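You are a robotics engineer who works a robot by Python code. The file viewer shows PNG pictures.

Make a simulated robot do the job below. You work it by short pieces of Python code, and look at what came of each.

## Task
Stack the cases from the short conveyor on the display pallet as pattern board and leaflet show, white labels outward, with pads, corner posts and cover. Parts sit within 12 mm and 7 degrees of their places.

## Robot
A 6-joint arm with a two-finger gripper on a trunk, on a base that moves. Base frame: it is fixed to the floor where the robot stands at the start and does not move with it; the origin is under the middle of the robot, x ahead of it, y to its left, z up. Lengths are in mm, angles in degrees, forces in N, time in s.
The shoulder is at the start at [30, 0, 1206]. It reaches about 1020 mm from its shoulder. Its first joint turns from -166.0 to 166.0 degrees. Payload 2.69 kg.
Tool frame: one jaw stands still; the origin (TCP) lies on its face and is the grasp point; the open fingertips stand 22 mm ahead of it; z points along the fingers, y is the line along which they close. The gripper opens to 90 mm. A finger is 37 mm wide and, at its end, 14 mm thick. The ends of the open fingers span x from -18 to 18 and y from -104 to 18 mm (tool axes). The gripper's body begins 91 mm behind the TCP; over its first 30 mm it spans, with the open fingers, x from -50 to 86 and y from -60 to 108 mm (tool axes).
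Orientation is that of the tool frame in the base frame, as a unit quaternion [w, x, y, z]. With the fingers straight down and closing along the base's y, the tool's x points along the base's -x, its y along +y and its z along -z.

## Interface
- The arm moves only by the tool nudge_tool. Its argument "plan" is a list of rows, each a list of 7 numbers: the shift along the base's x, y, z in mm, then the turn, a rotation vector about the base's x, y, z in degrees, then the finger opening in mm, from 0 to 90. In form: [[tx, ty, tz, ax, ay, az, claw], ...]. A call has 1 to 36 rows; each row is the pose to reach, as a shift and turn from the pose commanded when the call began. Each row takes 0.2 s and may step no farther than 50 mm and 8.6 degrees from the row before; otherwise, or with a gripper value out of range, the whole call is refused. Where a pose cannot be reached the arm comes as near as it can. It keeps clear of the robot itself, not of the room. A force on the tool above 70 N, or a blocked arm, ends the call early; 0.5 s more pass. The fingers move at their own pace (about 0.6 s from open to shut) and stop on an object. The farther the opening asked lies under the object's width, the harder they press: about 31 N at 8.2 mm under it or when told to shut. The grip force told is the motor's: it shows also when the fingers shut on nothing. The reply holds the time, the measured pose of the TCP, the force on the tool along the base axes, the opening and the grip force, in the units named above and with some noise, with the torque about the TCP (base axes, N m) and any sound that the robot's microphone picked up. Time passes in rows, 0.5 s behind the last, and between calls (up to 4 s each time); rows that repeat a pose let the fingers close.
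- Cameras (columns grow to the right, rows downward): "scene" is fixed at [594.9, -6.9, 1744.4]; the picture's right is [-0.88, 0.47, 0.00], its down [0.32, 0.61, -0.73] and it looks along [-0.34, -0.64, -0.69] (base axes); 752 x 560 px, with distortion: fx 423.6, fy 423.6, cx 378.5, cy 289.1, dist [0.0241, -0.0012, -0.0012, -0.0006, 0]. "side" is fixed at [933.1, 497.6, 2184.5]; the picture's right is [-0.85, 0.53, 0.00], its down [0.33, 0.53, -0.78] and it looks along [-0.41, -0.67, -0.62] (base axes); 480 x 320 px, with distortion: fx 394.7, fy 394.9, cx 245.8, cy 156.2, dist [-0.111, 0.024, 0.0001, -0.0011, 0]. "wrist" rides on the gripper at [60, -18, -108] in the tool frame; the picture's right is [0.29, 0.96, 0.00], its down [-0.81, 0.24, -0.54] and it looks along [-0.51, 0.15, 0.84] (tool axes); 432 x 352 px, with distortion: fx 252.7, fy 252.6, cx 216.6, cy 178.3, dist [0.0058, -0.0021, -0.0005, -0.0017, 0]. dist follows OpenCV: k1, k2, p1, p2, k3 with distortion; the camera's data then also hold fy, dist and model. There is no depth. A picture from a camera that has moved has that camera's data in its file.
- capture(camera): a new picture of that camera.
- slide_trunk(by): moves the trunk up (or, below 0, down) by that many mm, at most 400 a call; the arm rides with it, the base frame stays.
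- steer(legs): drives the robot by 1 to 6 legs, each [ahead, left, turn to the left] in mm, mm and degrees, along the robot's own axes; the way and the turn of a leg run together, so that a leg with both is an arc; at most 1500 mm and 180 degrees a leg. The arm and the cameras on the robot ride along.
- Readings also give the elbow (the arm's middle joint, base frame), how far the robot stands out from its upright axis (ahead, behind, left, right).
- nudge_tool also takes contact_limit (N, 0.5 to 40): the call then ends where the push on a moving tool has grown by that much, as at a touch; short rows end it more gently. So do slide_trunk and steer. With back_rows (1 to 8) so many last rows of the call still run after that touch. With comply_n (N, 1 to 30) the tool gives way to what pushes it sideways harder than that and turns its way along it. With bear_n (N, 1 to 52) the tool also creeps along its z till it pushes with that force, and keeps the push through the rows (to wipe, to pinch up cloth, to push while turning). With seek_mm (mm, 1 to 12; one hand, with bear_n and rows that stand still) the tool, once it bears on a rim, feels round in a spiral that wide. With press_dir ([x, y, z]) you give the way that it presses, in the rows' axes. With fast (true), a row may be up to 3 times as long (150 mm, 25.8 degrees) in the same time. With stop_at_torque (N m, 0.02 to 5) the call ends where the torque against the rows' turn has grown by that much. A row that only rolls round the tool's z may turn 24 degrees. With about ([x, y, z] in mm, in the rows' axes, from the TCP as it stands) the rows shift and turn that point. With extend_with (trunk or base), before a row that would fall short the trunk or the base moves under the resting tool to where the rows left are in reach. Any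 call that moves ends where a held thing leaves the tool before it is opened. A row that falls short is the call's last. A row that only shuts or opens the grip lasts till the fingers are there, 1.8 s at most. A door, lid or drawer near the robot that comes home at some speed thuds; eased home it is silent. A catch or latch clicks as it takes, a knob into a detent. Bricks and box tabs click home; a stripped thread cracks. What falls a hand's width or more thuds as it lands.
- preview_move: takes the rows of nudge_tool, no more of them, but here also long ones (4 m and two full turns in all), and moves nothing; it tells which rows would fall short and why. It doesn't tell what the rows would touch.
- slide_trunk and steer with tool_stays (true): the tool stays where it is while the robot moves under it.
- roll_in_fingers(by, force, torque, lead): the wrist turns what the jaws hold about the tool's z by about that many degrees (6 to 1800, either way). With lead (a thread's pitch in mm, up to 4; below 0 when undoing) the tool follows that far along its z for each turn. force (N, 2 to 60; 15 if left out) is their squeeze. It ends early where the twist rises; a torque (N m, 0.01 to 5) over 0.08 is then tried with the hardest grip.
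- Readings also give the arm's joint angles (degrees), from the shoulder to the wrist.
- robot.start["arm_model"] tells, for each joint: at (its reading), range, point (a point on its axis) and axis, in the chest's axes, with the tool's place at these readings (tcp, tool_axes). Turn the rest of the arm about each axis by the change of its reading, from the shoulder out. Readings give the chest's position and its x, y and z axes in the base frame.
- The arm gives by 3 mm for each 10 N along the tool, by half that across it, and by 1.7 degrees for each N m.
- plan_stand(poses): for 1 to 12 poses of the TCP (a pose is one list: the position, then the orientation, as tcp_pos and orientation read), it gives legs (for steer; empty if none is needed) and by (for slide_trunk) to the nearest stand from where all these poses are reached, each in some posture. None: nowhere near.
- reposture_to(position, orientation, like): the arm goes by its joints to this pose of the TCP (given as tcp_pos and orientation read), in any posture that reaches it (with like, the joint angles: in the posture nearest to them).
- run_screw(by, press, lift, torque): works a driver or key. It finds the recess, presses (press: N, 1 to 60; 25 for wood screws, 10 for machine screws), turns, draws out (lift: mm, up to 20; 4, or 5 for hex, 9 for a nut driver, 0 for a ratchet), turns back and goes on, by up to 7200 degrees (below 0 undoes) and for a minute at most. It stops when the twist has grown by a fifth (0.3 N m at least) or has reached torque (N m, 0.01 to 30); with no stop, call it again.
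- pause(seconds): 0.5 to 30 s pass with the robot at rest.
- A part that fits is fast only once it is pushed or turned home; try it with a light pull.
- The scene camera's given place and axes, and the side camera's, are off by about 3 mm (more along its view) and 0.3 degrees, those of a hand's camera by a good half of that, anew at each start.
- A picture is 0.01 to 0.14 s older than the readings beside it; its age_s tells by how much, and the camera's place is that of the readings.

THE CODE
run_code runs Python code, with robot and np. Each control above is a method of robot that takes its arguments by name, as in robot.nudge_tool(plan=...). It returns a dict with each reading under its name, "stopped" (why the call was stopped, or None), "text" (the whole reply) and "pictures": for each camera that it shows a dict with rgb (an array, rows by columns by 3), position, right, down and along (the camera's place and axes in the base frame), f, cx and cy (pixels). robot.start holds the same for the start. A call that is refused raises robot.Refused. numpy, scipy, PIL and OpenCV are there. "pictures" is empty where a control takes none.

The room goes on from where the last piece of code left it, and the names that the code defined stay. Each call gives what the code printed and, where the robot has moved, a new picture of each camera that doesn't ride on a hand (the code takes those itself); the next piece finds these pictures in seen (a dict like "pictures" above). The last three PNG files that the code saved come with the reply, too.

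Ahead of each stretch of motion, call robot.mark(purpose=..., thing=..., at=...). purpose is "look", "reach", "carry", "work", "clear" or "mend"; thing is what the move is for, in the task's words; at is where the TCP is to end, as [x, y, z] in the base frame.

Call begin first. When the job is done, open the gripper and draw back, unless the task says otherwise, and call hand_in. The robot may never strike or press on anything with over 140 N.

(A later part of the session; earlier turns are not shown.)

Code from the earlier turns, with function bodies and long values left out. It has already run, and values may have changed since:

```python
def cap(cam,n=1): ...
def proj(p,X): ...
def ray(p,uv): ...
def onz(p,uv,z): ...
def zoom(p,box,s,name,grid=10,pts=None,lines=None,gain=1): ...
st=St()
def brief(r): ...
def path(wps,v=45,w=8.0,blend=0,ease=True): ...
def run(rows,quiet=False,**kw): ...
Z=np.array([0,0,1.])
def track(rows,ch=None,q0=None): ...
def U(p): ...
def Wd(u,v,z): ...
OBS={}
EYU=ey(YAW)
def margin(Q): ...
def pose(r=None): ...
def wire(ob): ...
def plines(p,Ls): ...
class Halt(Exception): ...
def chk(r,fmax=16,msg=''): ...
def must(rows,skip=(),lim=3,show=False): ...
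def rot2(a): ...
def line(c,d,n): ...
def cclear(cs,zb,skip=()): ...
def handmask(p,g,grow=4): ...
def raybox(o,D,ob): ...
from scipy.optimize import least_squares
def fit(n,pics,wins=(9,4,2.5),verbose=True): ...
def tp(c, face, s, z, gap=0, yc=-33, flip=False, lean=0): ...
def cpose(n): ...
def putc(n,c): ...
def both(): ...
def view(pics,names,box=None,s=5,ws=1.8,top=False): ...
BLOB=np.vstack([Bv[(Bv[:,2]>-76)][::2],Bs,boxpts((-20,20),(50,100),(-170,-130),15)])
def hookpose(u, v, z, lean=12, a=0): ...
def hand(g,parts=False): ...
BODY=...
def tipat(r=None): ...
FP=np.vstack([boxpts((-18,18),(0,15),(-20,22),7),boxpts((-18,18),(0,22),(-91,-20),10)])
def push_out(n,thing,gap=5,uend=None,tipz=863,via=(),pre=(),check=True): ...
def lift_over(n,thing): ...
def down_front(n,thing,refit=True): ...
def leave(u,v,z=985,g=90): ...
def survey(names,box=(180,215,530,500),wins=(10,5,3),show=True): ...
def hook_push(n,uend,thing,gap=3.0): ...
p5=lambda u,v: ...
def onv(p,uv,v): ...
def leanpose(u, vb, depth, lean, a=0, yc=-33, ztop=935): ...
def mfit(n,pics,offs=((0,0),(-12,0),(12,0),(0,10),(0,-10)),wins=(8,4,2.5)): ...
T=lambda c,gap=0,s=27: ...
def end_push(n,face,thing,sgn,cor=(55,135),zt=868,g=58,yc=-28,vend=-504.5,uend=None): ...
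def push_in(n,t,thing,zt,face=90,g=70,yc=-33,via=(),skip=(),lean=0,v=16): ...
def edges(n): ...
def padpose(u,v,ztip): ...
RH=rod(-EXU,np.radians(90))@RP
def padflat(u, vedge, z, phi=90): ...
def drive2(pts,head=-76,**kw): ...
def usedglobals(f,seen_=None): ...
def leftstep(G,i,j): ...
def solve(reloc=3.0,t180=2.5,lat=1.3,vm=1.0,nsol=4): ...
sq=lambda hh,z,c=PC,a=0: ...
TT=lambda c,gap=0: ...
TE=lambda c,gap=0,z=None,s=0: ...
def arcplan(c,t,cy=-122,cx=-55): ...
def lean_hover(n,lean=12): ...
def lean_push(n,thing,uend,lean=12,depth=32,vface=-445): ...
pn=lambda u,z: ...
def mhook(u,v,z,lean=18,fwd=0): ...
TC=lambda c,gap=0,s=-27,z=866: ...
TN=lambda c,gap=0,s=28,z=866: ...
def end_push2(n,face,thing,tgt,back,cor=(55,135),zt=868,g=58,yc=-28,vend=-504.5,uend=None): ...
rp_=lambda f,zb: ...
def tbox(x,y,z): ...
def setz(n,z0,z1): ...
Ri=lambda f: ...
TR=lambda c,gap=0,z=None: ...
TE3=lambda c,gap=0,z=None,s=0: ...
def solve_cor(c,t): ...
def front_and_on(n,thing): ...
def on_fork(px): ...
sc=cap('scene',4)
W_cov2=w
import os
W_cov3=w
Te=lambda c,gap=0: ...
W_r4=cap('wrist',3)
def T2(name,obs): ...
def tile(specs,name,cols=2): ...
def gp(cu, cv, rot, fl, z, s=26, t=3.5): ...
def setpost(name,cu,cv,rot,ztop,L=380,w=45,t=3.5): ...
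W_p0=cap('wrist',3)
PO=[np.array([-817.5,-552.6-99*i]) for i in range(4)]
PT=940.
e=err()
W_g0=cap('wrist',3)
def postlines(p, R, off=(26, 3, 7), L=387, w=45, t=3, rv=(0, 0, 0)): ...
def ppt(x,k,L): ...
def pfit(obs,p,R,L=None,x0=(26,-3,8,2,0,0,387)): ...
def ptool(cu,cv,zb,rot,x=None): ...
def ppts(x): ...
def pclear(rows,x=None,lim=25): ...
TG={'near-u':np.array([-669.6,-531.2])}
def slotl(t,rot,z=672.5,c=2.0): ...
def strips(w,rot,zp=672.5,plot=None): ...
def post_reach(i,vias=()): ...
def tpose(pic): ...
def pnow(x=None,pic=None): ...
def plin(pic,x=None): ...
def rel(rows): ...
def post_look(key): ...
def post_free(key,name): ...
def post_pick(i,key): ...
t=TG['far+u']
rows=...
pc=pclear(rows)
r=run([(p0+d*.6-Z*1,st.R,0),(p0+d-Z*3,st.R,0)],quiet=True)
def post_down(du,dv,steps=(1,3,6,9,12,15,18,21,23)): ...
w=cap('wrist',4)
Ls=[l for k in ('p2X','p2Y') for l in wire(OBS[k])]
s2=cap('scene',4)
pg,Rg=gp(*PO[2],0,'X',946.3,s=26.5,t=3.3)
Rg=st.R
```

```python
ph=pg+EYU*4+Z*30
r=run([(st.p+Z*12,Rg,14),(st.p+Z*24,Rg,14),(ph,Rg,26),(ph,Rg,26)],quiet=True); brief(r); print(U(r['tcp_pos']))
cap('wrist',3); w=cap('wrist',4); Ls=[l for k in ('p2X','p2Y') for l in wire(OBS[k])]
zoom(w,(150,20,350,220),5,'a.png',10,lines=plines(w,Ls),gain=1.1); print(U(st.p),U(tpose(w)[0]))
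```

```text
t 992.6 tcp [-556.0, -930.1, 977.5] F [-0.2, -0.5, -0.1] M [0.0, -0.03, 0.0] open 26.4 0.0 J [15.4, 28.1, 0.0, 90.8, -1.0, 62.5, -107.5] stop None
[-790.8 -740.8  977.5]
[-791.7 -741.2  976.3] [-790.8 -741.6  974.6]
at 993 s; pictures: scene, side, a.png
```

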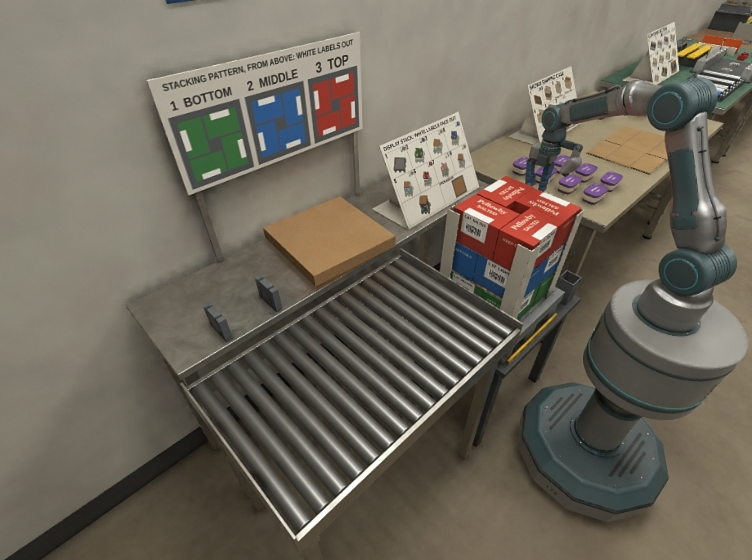

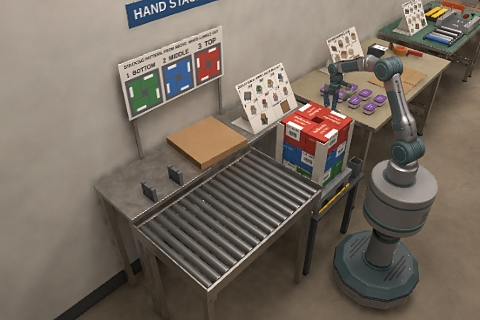

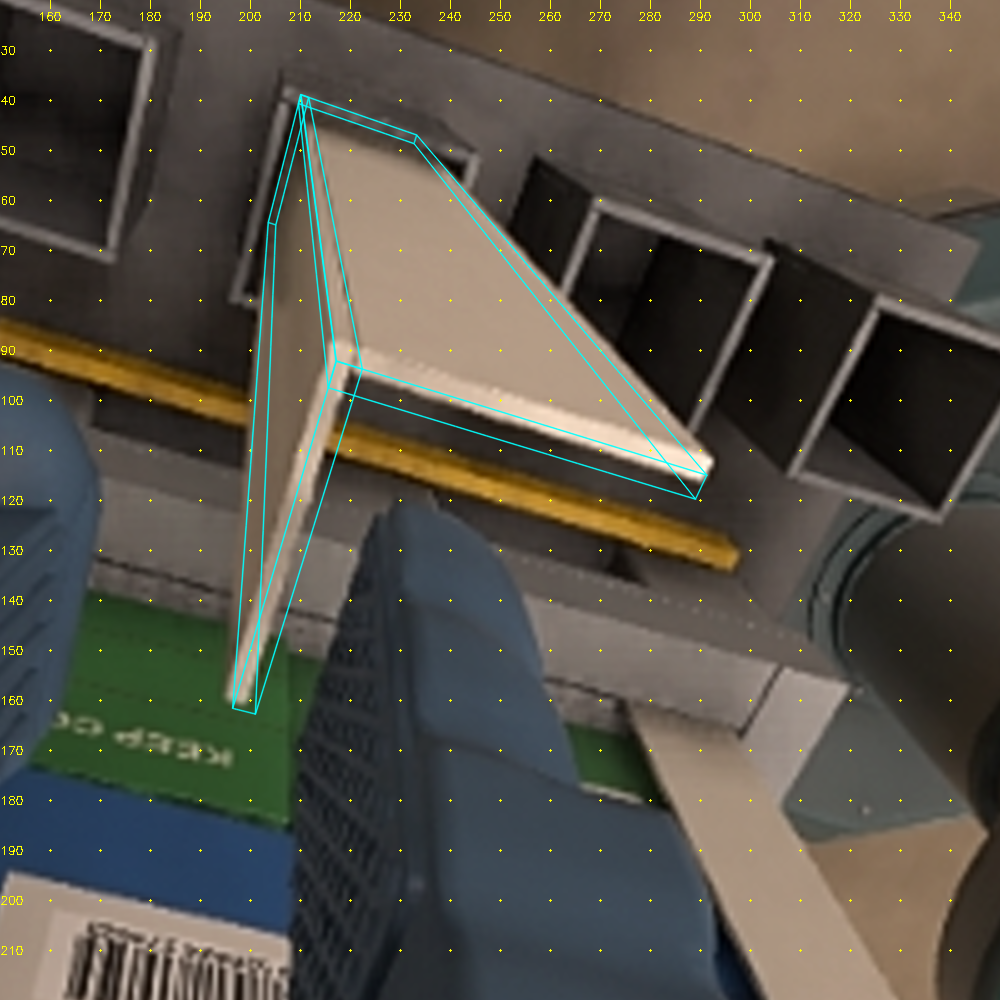

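```python
PO[2]=np.array([-819.8,-749.3]); setpost('p2',*PO[2],0,PT,L=387,t=3)
pg,_=gp(*PO[2],0,'X',945.5,s=26.5,t=3.3)
rows=path([(pg+EYU*3.5+Z*14,Rg,26),(pg+EYU*2.5,Rg,26)],v=22); must(rows,lim=1,show=True)
r=run(rows,quiet=True); brief(r); chk(r,3); zt=tpose(cap('wrist'))[0][2]; print(U(r['tcp_pos']),zt)
assert max(zt,r['tcp_pos'][2])<948.3
r=run([(pg+EYU*.3,Rg,12),(pg,Rg,0),(pg,Rg,0)],quiet=True); brief(r); print(U(r['tcp_pos']),pnow())
if not 1.5<r['opening']<5: raise Halt('grip')
for k in ('p2X','p2Y'): del OBS[k]
t=TG['far-u']
robot.mark(purpose='carry',thing='corner post',at=list(map(float,ptool(*t,664,0)[0])))
rows=path([(pg+Z*140,Rg,0)],v=32); must(rows,lim=2); r=run(rows,quiet=True); brief(r); chk(r,4)
w=cap('wrist',4); zoom(w,(170,20,350,200),5.5,'a.png',10,lines=plines(w,plin(w)),gain=1.1)
```

```text
clear {('p2X', 'F'): (3.1, 2), ('p2Y', 'F'): (5.4, 2), ('p2X', 'M'): (19.3, 0)}
t 994.4 tcp [-557.9, -932.0, 943.4] F [-0.2, -0.4, 1.0] M [-0.01, 0.0, 0.0] open 26.4 0.2 J [15.6, 30.2, 0.0, 92.6, -1.1, 58.6, -107.5] stop None
[-793.2 -742.1  943.4] 943.1261936688643
t 995.4 tcp [-556.5, -934.9, 944.6] F [1.2, -0.3, 0.3] M [-0.04, 0.01, 0.0] open 3.0 27.8 J [15.5, 30.7, 0.0, 91.8, -1.0, 59.0, -107.5] stop None
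[-792.6 -745.3  944.6] (array([-820.8, -750.4,  553.4]), array([-820.1, -748.6,  941.4]))
t 997.0 tcp [-555.8, -936.1, 1085.8] F [-0.2, -1.5, -0.9] M [0.02, 0.0, -0.01] open 2.6 27.6 J [15.5, 24.7, 0.0, 78.9, -0.9, 77.9, -107.8] stop None
at 997 s; pictures: scene, side, a.png
```

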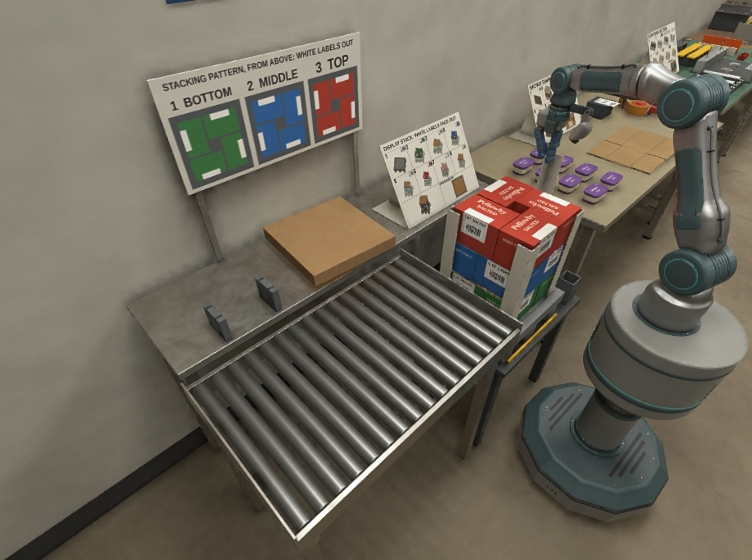

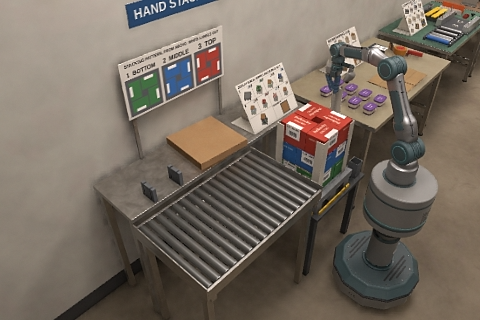

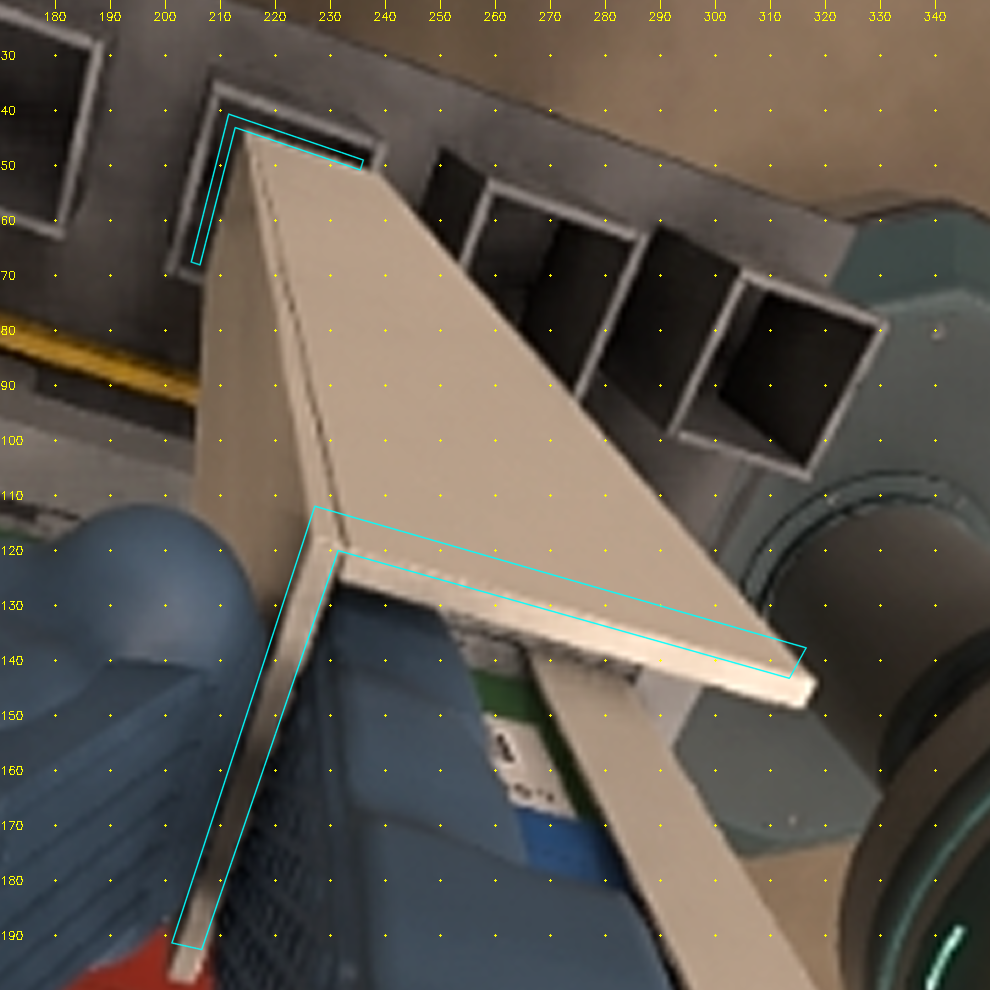

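```python
obs=[(w,'tc',(226.5,117),1),(w,'tY',(318.5,143.5),1),(w,'tYi',(316,149),1),(w,'tX',(200.5,198),1),(w,'tXi',(205.5,199),1),(w,'bc',(214.2,43.5),2),(w,'bY',(239.5,51.8),2)]
x=pfit(obs,*tpose(w),L=388.); x[6]=388.; PX=x.copy(); print(pnow(pic=w))
rows=path([ptool(-745,-838,694,0),ptool(t[0]-18,t[1]-14,692,0),ptool(t[0]-0.5,t[1]-0.5,679,0)],v=36,w=8,blend=0.7)
must(rows,lim=3,show=True); pc=pclear(rows); print(pc,margin(track(rows)),len(rows))
assert min(v[0] for v in pc.values())>3.5
r=run(rows,quiet=True); brief(r); chk(r,4)
w=post_look('far-u')
```

```text
post in hand [ 26.5  -3.5  -1.    1.   -0.6  -0.3 387. ] res [-0.2  0.1  0.4 -0.1 -0.2  0.1 -0.2 -0.2  0.3  0.   0.7  0.1 -0.7 -0.1]
(array([-818.4, -743.8,  698.6]), array([-819.3, -749.9, 1086.5]))
  clear {('10', 'F'): (9.9, 7), ('10', 'M'): (18.3, 7)}
{'pallet': (7.0, 7), '00': (5.7, 7), 'pad2': (10.2, 7), '10': (5.2, 7), '01': (6.8, 7), 'pad1': (14.1, 7)} (32, 5, 78, 0) 8
t 999.4 tcp [-389.0, -974.9, 1065.3] F [-0.4, -0.7, -0.4] M [0.01, -0.02, -0.01] open 2.6 27.8 J [0.1, 33.3, 0.0, 68.2, -0.8, 79.4, -92.4] stop None
(array([-671.5, -833.7,  675.9]), array([-670.4, -833.4, 1063.9]))
  inward [0. 1.] rim edge -2.2  darkest -1.0  post edge 0.2 (parallax 0.1) levels [86. 49. 74.]
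  inward [1. 0.] rim edge -2.5  darkest -1.5  post edge -0.2 (parallax 0.2) levels [ 98.  54. 130.]
[95. 94. 92. 90. 88. 87. 86. 86. 86. 84. 78. 69. 60. 52. 49. 51. 56. 63. 69. 73. 74. 74. 74. 75. 76. 79. 81.]
[106. 106. 105. 103. 102.  99.  98.  98.  99.  98.  90.  76.  61.  54.  60.  78. 101. 120. 131. 133. 131. 130. 129. 129. 130. 130. 130.]
[-8.  -7.5 -7.  -6.5 -6.  -5.5 -5.  -4.5 -4.  -3.5 -3.  -2.5 -2.  -1.5 -1.  -0.5  0.   0.5  1.   1.5  2.   2.5  3.   3.5  4.   4.5  5. ]
at 999 s; pictures: scene, side, a.png, b.png
```

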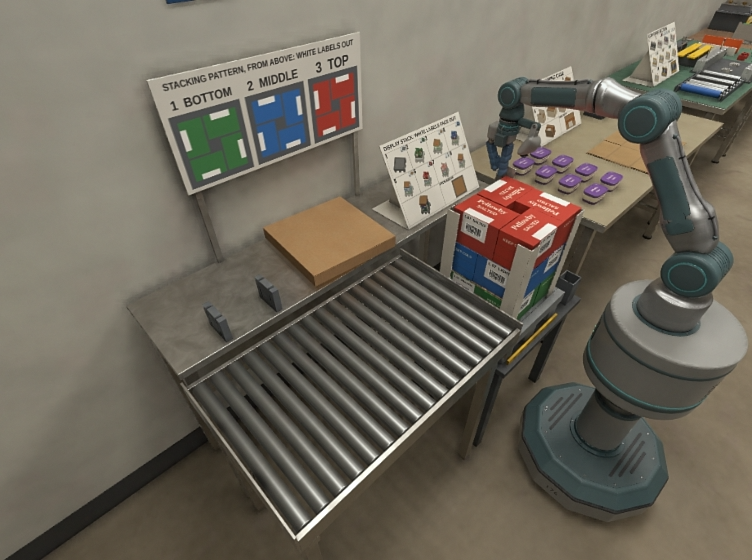

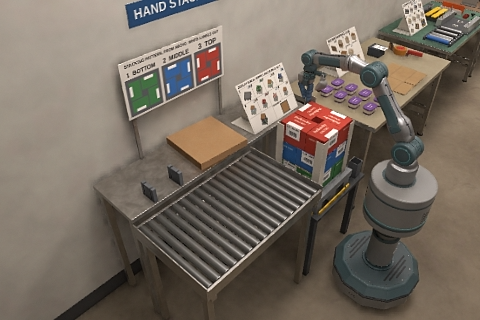

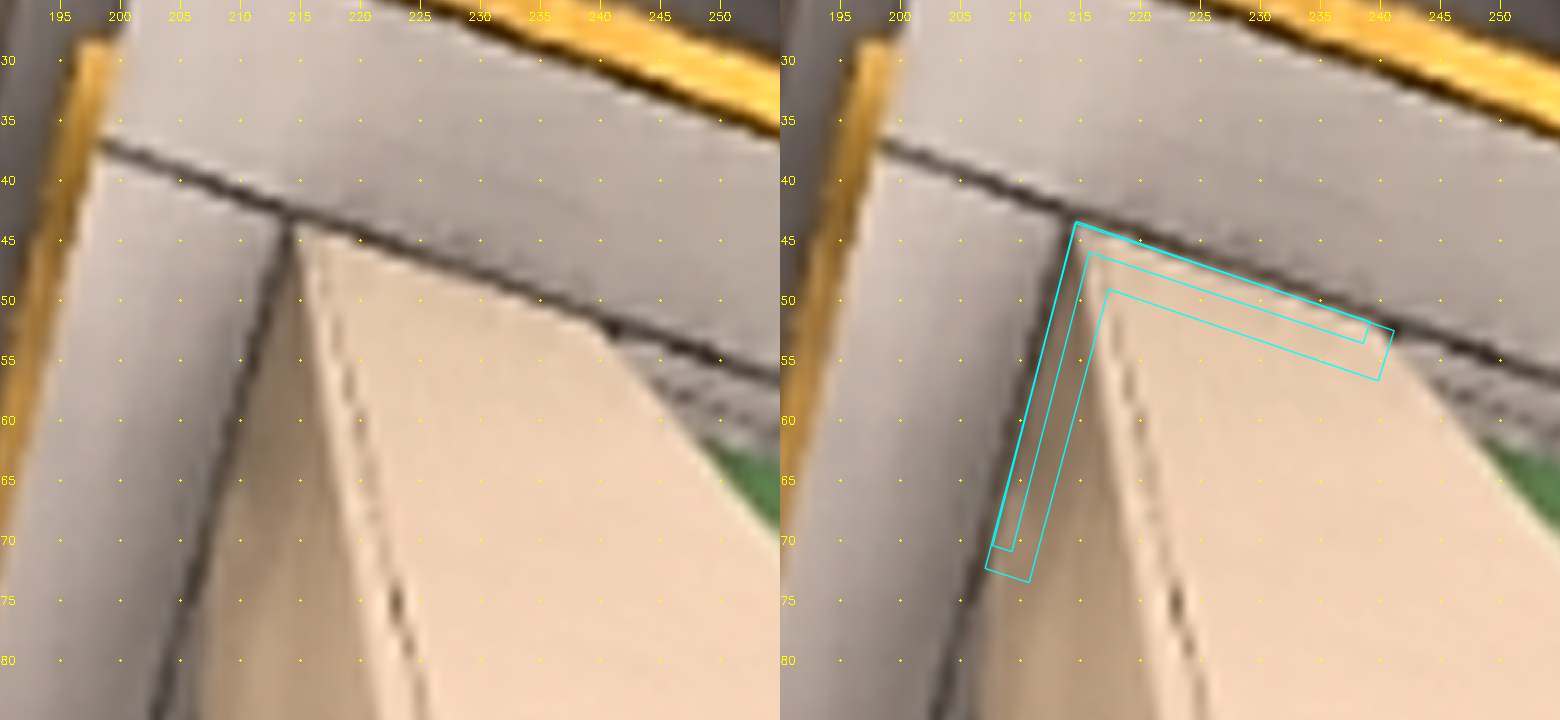

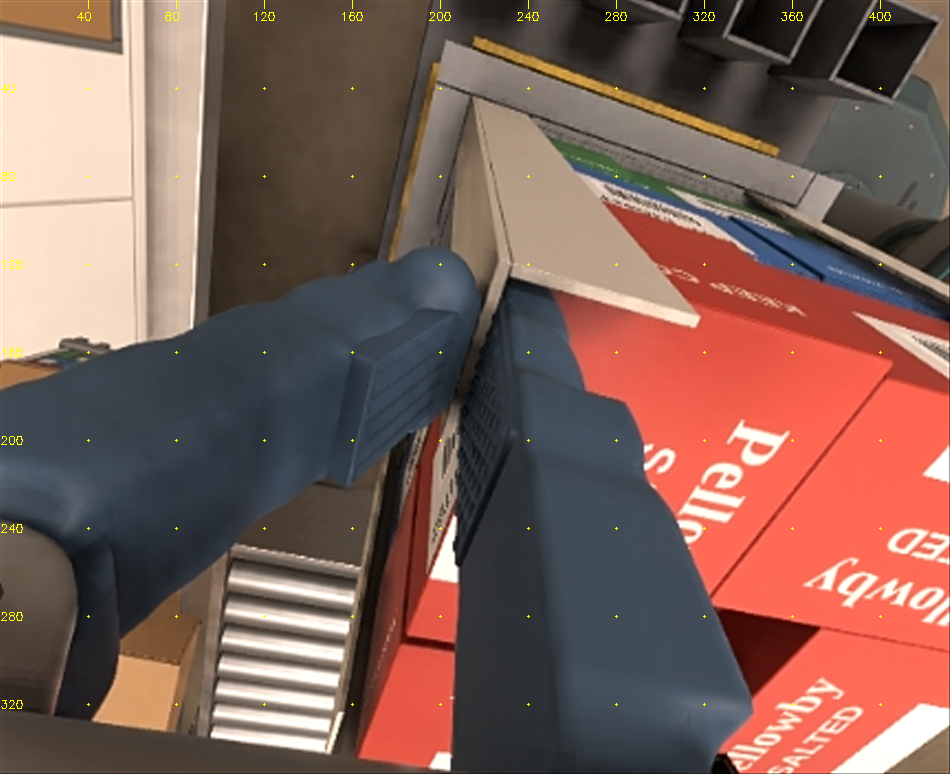

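```python
b=post_down(0.7,0.7,(0.5,3,6,9,12,15,17))
```

```text
t 1001.2 tcp [-389.1, -972.1, 1054.8] F [0.4, -0.9, 0.4] M [0.0, -0.01, 0.01] open 2.6 27.7 J [0.0, 33.1, 0.0, 69.9, -0.8, 77.9, -92.3] stop stopped in row 7: the force on the tool changed by as much as was asked; the commanded pose now lies on the row's line, as far along as the tool got
[-669.8 -830.3  668.9] [-642.  -827.2 1054.8]
at 1001 s; pictures: scene, side, a.png
```

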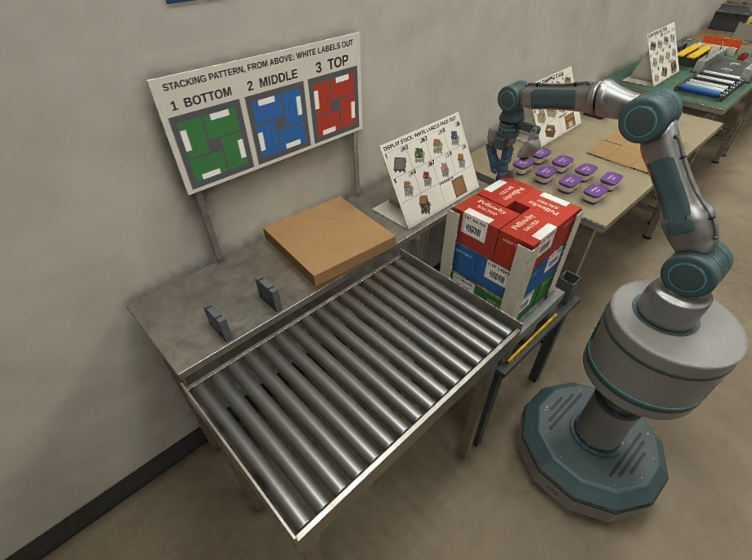

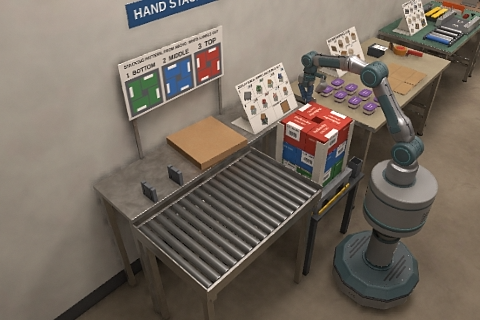

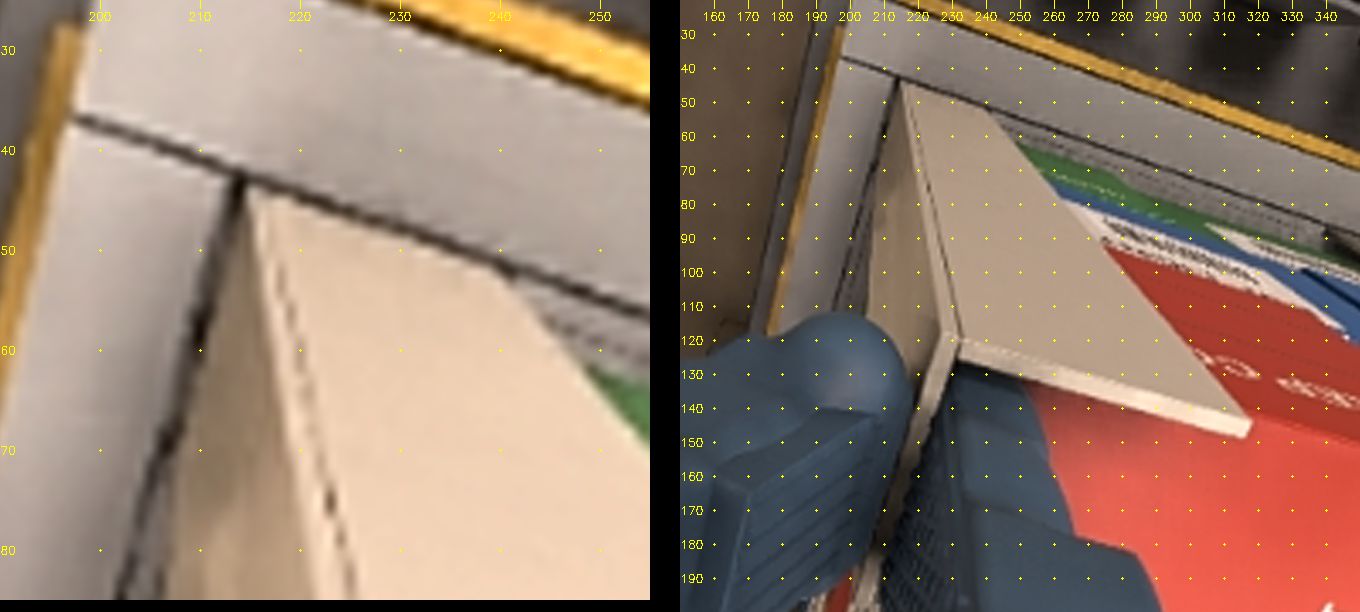

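```python
w=post_free('far-u','q3'); W_q3=w
```

```text
t 1001.8 tcp [-388.3, -970.7, 1057.0] F [-0.6, -0.3, -0.8] M [-0.01, -0.02, 0.03] open 8.0 0.0 J [0.0, 33.0, 0.0, 70.0, -0.8, 77.9, -92.2] stop None
at 1003 s; pictures: scene, side, a.png
```

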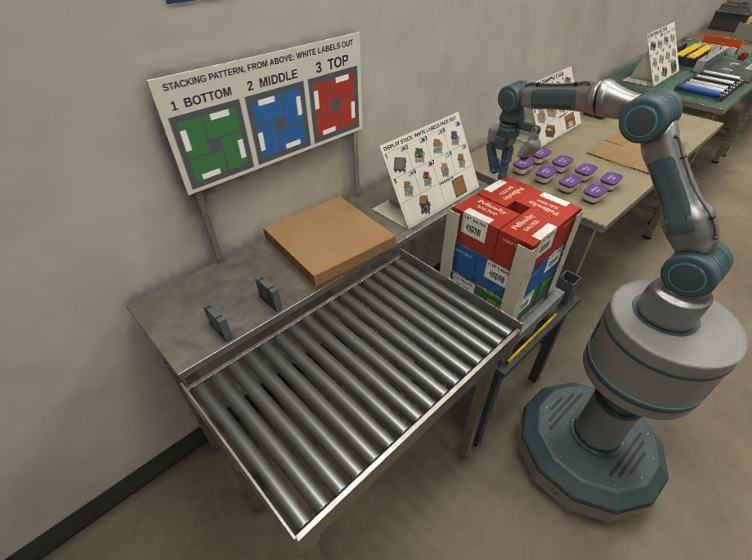

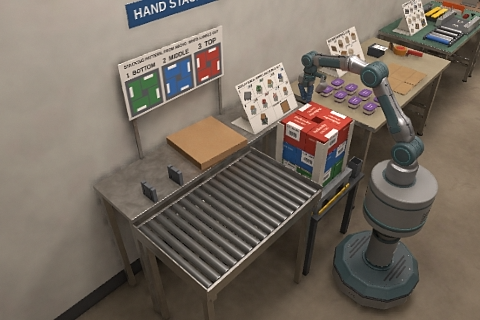

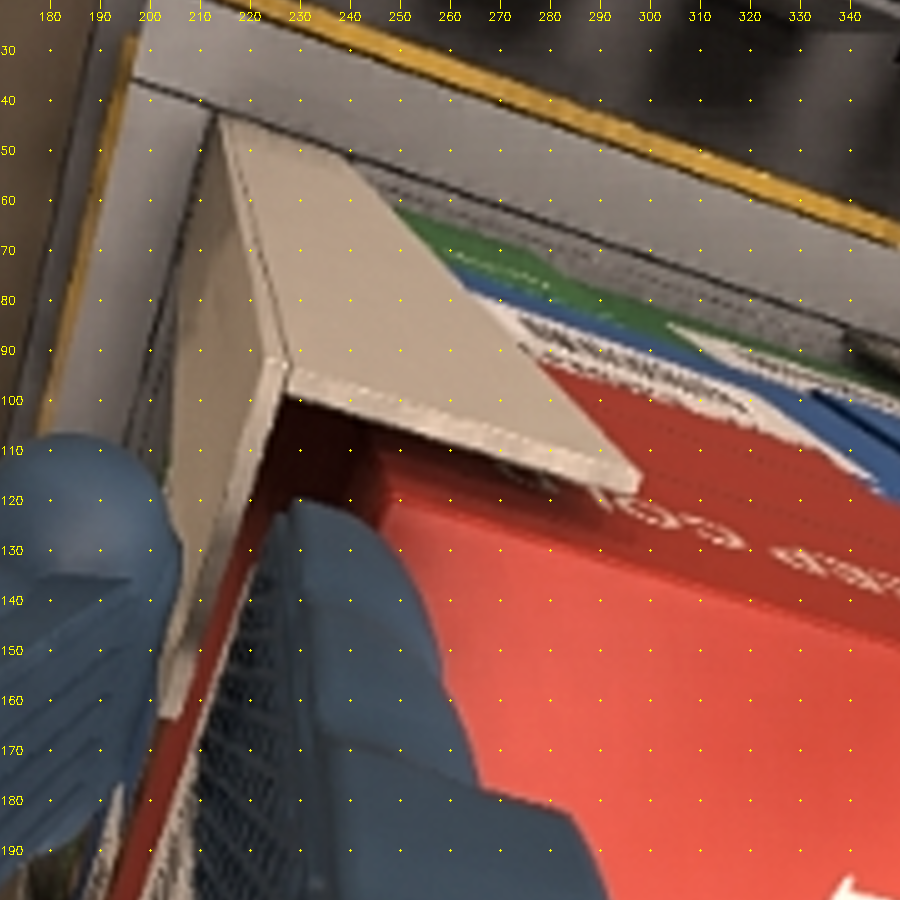

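```python
S_c=cap('scene',8); D_c=cap('side',8)
zoom(S_c,(255,190,405,295),10,'a.png',10,gain=1.3)
tile([(W_cov2,(40,40,250,150),7,1.4),(W_cov2,(250,100,432,230),7,1.4)],'b.png',cols=1)
tile([(W_cov3,(20,140,220,290),6,1.5),(W_cov3,(290,220,432,352),6,1.5)],'c.png',cols=1)
```

```text
at 1003 s; pictures: a.png, b.png, c.png
```

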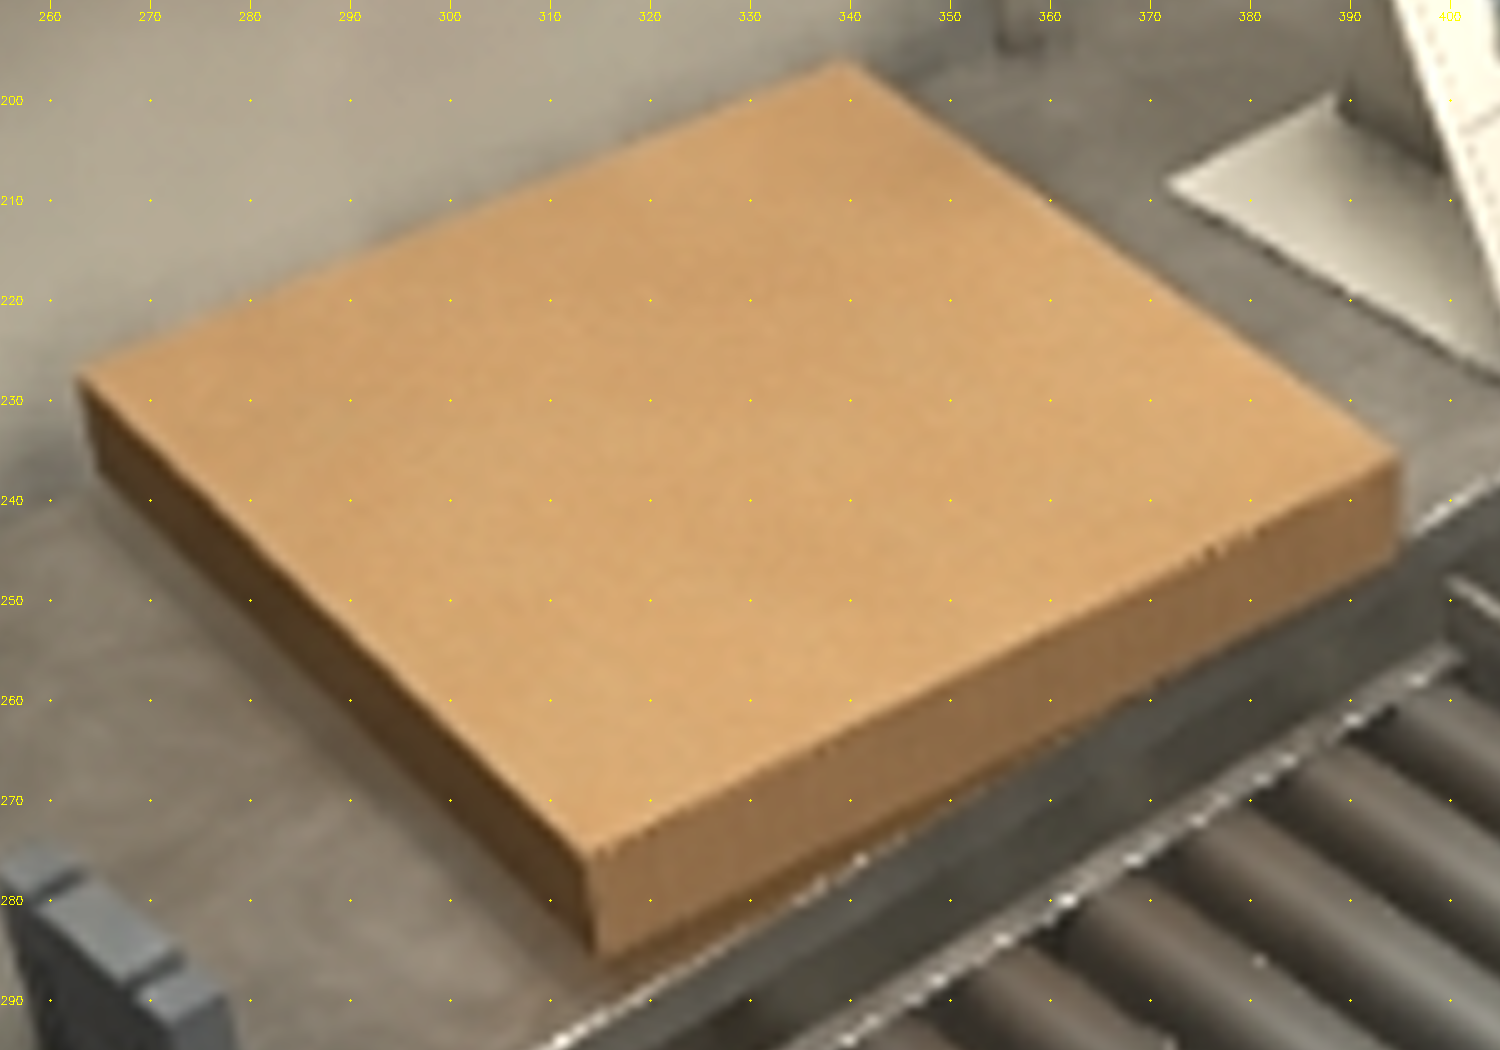

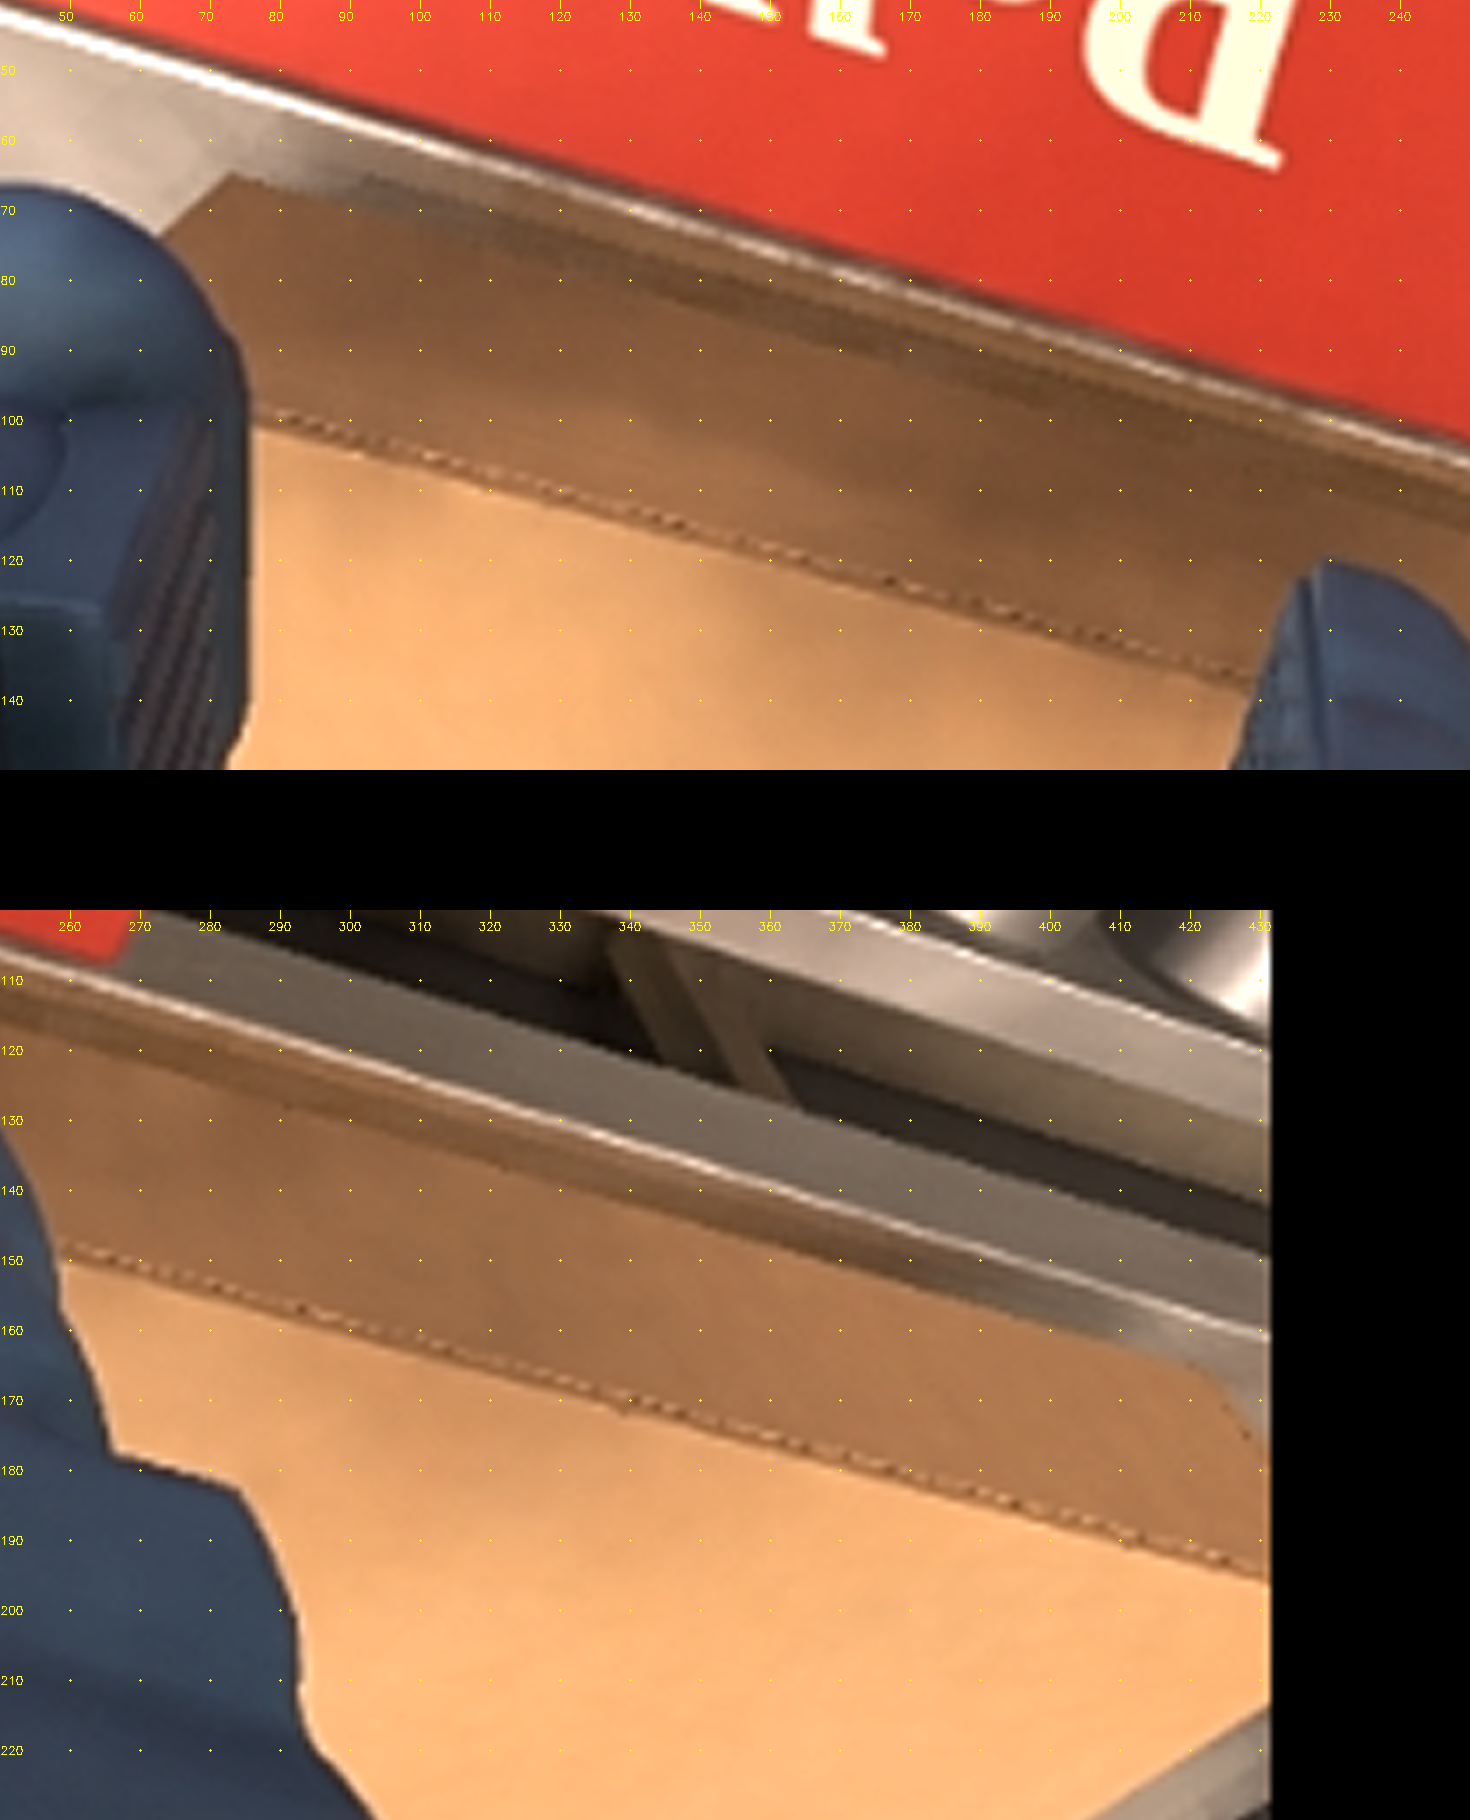

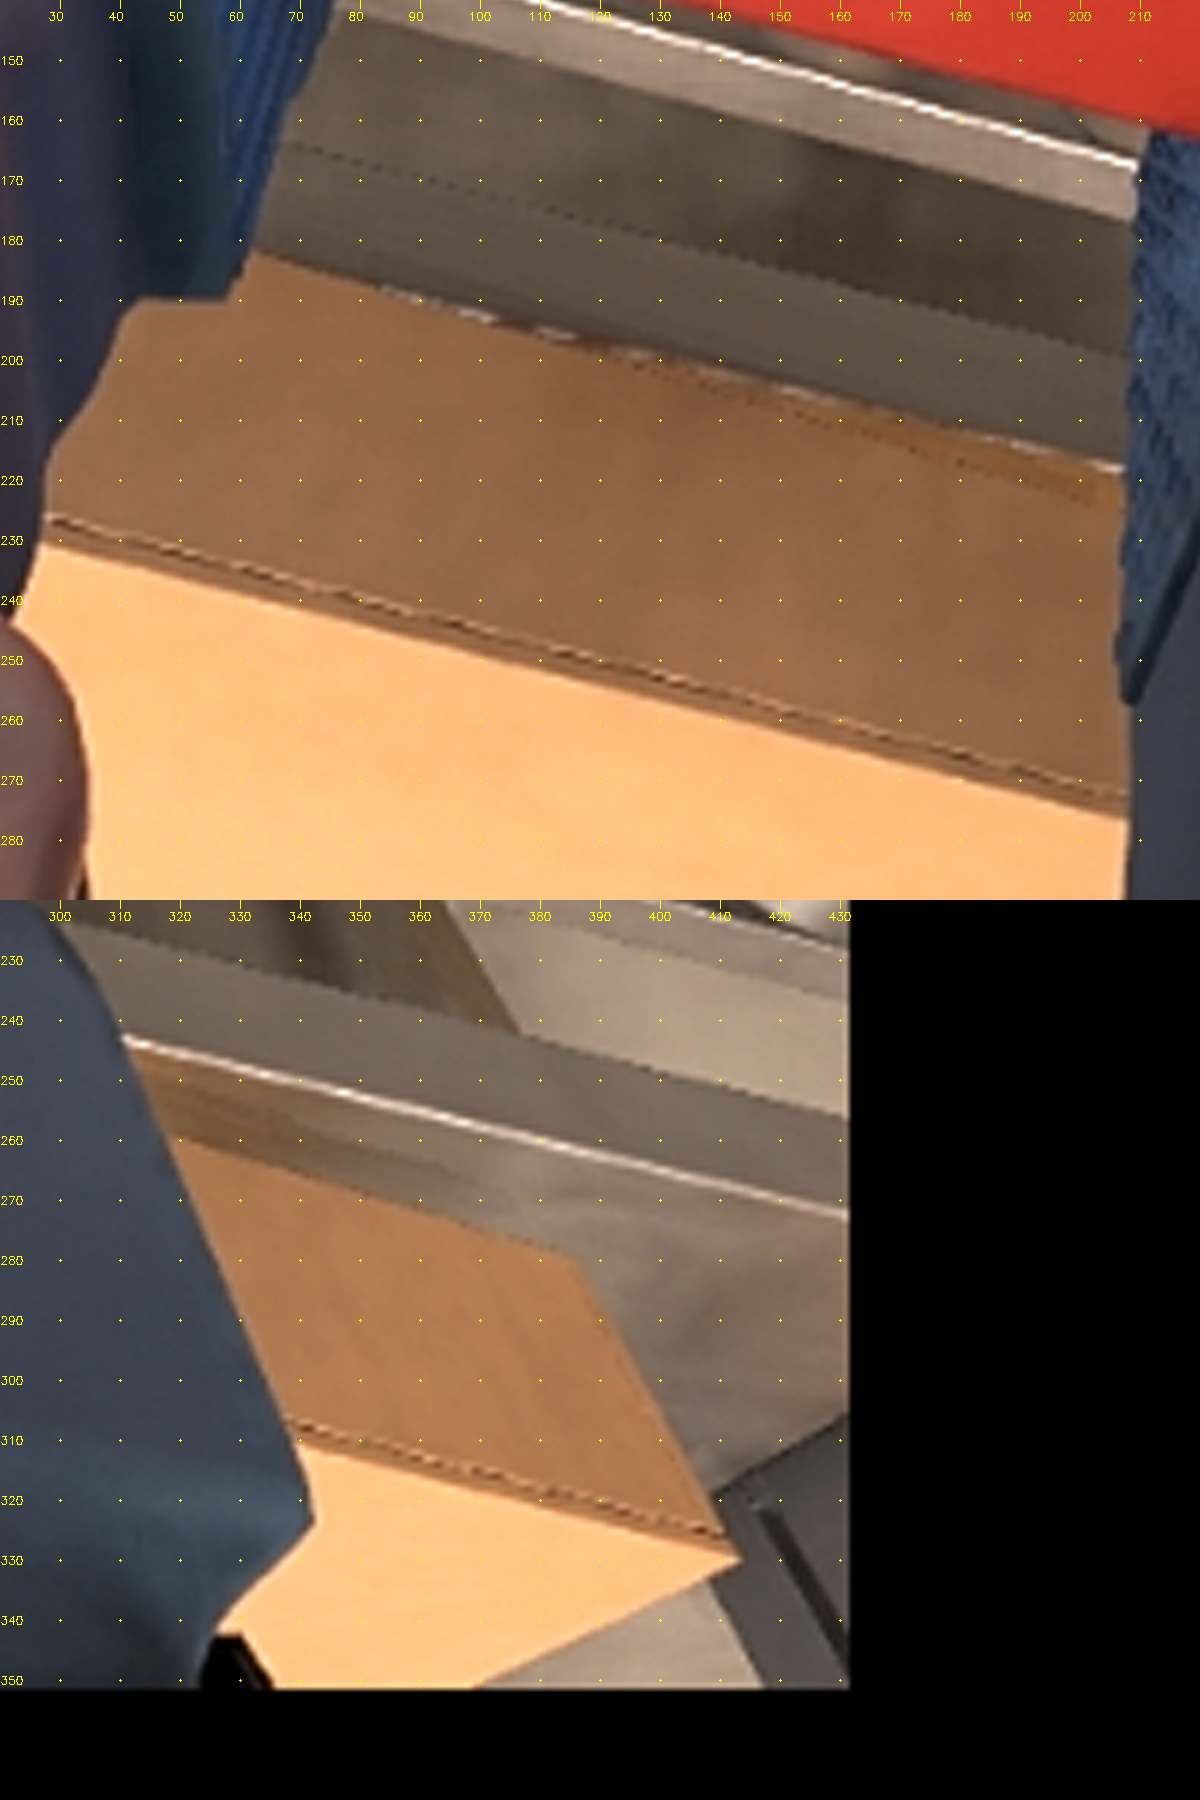

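```python
def cc(x,k,after):
    cu,cv,yaw=x[4:7] if after else x[7:10]; su,sv,top=k
    q=np.array([cu,cv])+rot2(yaw)@np.array([su*x[0],sv*x[1]]); return Wd(q[0],q[1],x[2] if top else x[3])
ob=[(S_c,1,(1,-1,1),(262.6,227.3),1),(S_c,1,(-1,-1,1),(339.8,195.6),1),(S_c,1,(-1,1,1),(395.6,235.8),1),(S_c,1,(1,1,1),(313.8,275.3),1),(S_c,1,(1,1,0),(314.8,286.2),1),(S_c,1,(1,-1,0),(265,237.3),1),(S_c,1,(-1,1,0),(395,245.5),1),
    (W_cov3,1,(1,1,1),(413.5,330),0),(W_cov3,1,(1,1,0),(386,279.7),0),
    (W_cov2,0,(-1,1,0),(73,64.8),0),(W_cov2,0,(1,1,0),(423.3,167),0),(W_cov2,0,(-1,-1,1),(86,279),0),
    (sc,0,(1,-1,1),(257.7,230.7),1),(sc,0,(-1,-1,1),(330.5,195.3),1),(sc,0,(1,1,1),(317,275),1),(sc,0,(1,1,0),(318,286),1)]
ln=[(W_cov3,1,(-1,1,1),(1,1,1),[(30,231.3),(120,254),(205,276)]),(W_cov3,1,(-1,1,0),(1,1,0),[(65,182.5),(140,205.3),(200,223),(330,263)]),(W_cov2,0,(-1,1,1),(1,1,1),[(80,102),(200,134.5),(300,161),(430,196.5)])]
def f(x):
    R=[]
    for pic,af,k,uv,sb in ob: R.append(proj(pic,cc(x,k,af)+(Wd(*x[10:13]) if sb else 0))[0]-uv)
    for pic,af,k1,k2,pts in ln:
        A,B=cc(x,k1,af),cc(x,k2,af); nrm=np.cross(A-pic['position'],B-pic['position']); nrm/=np.linalg.norm(nrm); R.append(ray(pic,pts)@nrm*pic['f'])
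    R.append(x[10:13]*.15); return np.concatenate(R)
s_=least_squares(f,[160,160,918,877,-115,-1115,-4.4,-105,-1128,0,0,0,0]); print(s_.x.round(1)); print(f(s_.x).round(1))
J=s_.jac; print(np.sqrt(np.diag(np.linalg.inv(J.T@J))).round(1)*.5)
CV=s_.x
print('table edge',U(onz(W_cov2,[(50,44),(250,107),(430,161)],858))[:,:2].round(0).tolist(),U(onz(W_cov3,[(90,190),(205,218),(312,243.5),(430,272)],858))[:,:2].round(0).tolist())
for k in ((1,1,1),(-1,1,1),(-1,-1,1),(1,-1,1)): print(k,U(cc(CV,k,1)))
```

```text
[  157.1   156.6   920.1   877.7  -113.9 -1113.4    -5.2  -107.6 -1122.2     0.2     2.4     0.8     0.4]
[-0.  -0.3 -0.1  0.3 -0.6 -0.4 -0.3  0.2  0.2 -0.1 -0.1  0.  -0.3  0.2 -0.3 -0.2  0.2  0.  -0.1 -0.2  0.5 -0.1  0.2  0.3  0.1 -0.4  0.7  0.2  0.   0.3  0.4
 -0.1  0.2 -0.   0.1  0.   0.2 -0.2  0.3 -0.  -0.1 -0.6 -0.2  0.4  0.1  0.1]
[0.7 0.8 0.6 0.8 0.7 1.4 0.1 0.4 1.1 0.1 2.1 1.9 1.9]
table edge [[-291.0, -966.0], [-123.0, -968.0], [72.0, -968.0]] [[-214.0, -968.0], [-118.0, -969.0], [-15.0, -969.0], [118.0, -969.0]]
(1, 1, 1) [  56.7 -971.6  920.1]
(-1, 1, 1) [-256.2 -943.2  920.1]
(-1, -1, 1) [ -284.6 -1255.1   920.1]
(1, -1, 1) [   28.4 -1283.6   920.1]
at 1003 s; pictures: none, as the robot has not moved
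```

```python
tile([(W_g0,(150,100,250,270),4.6,2.2),(W_p0,(100,85,200,255),4.6,2.2),(W_r4,(10,55,110,225),4.6,2.2)],'a.png',cols=3)
zoom(W_p0,(195,105,315,275),6,'b.png',10,gain=2.2)
print(FP.min(0),FP.max(0),BODY.min(0),BODY.max(0),BLOB.min(0),BLOB.max(0)); print(U(RH.T).round(2))
```

```text
[-18.   0. -91.] [18. 22. 22.] [ -52.  -68. -290.] [ 86.  52. -85.] [ -57.   50. -170.] [ 36. 108. -63.]
[[ 1.  0. -0.]
 [ 0. -0.  1.]
 [-0. -1. -0.]]
at 1003 s; pictures: a.png, b.png
```

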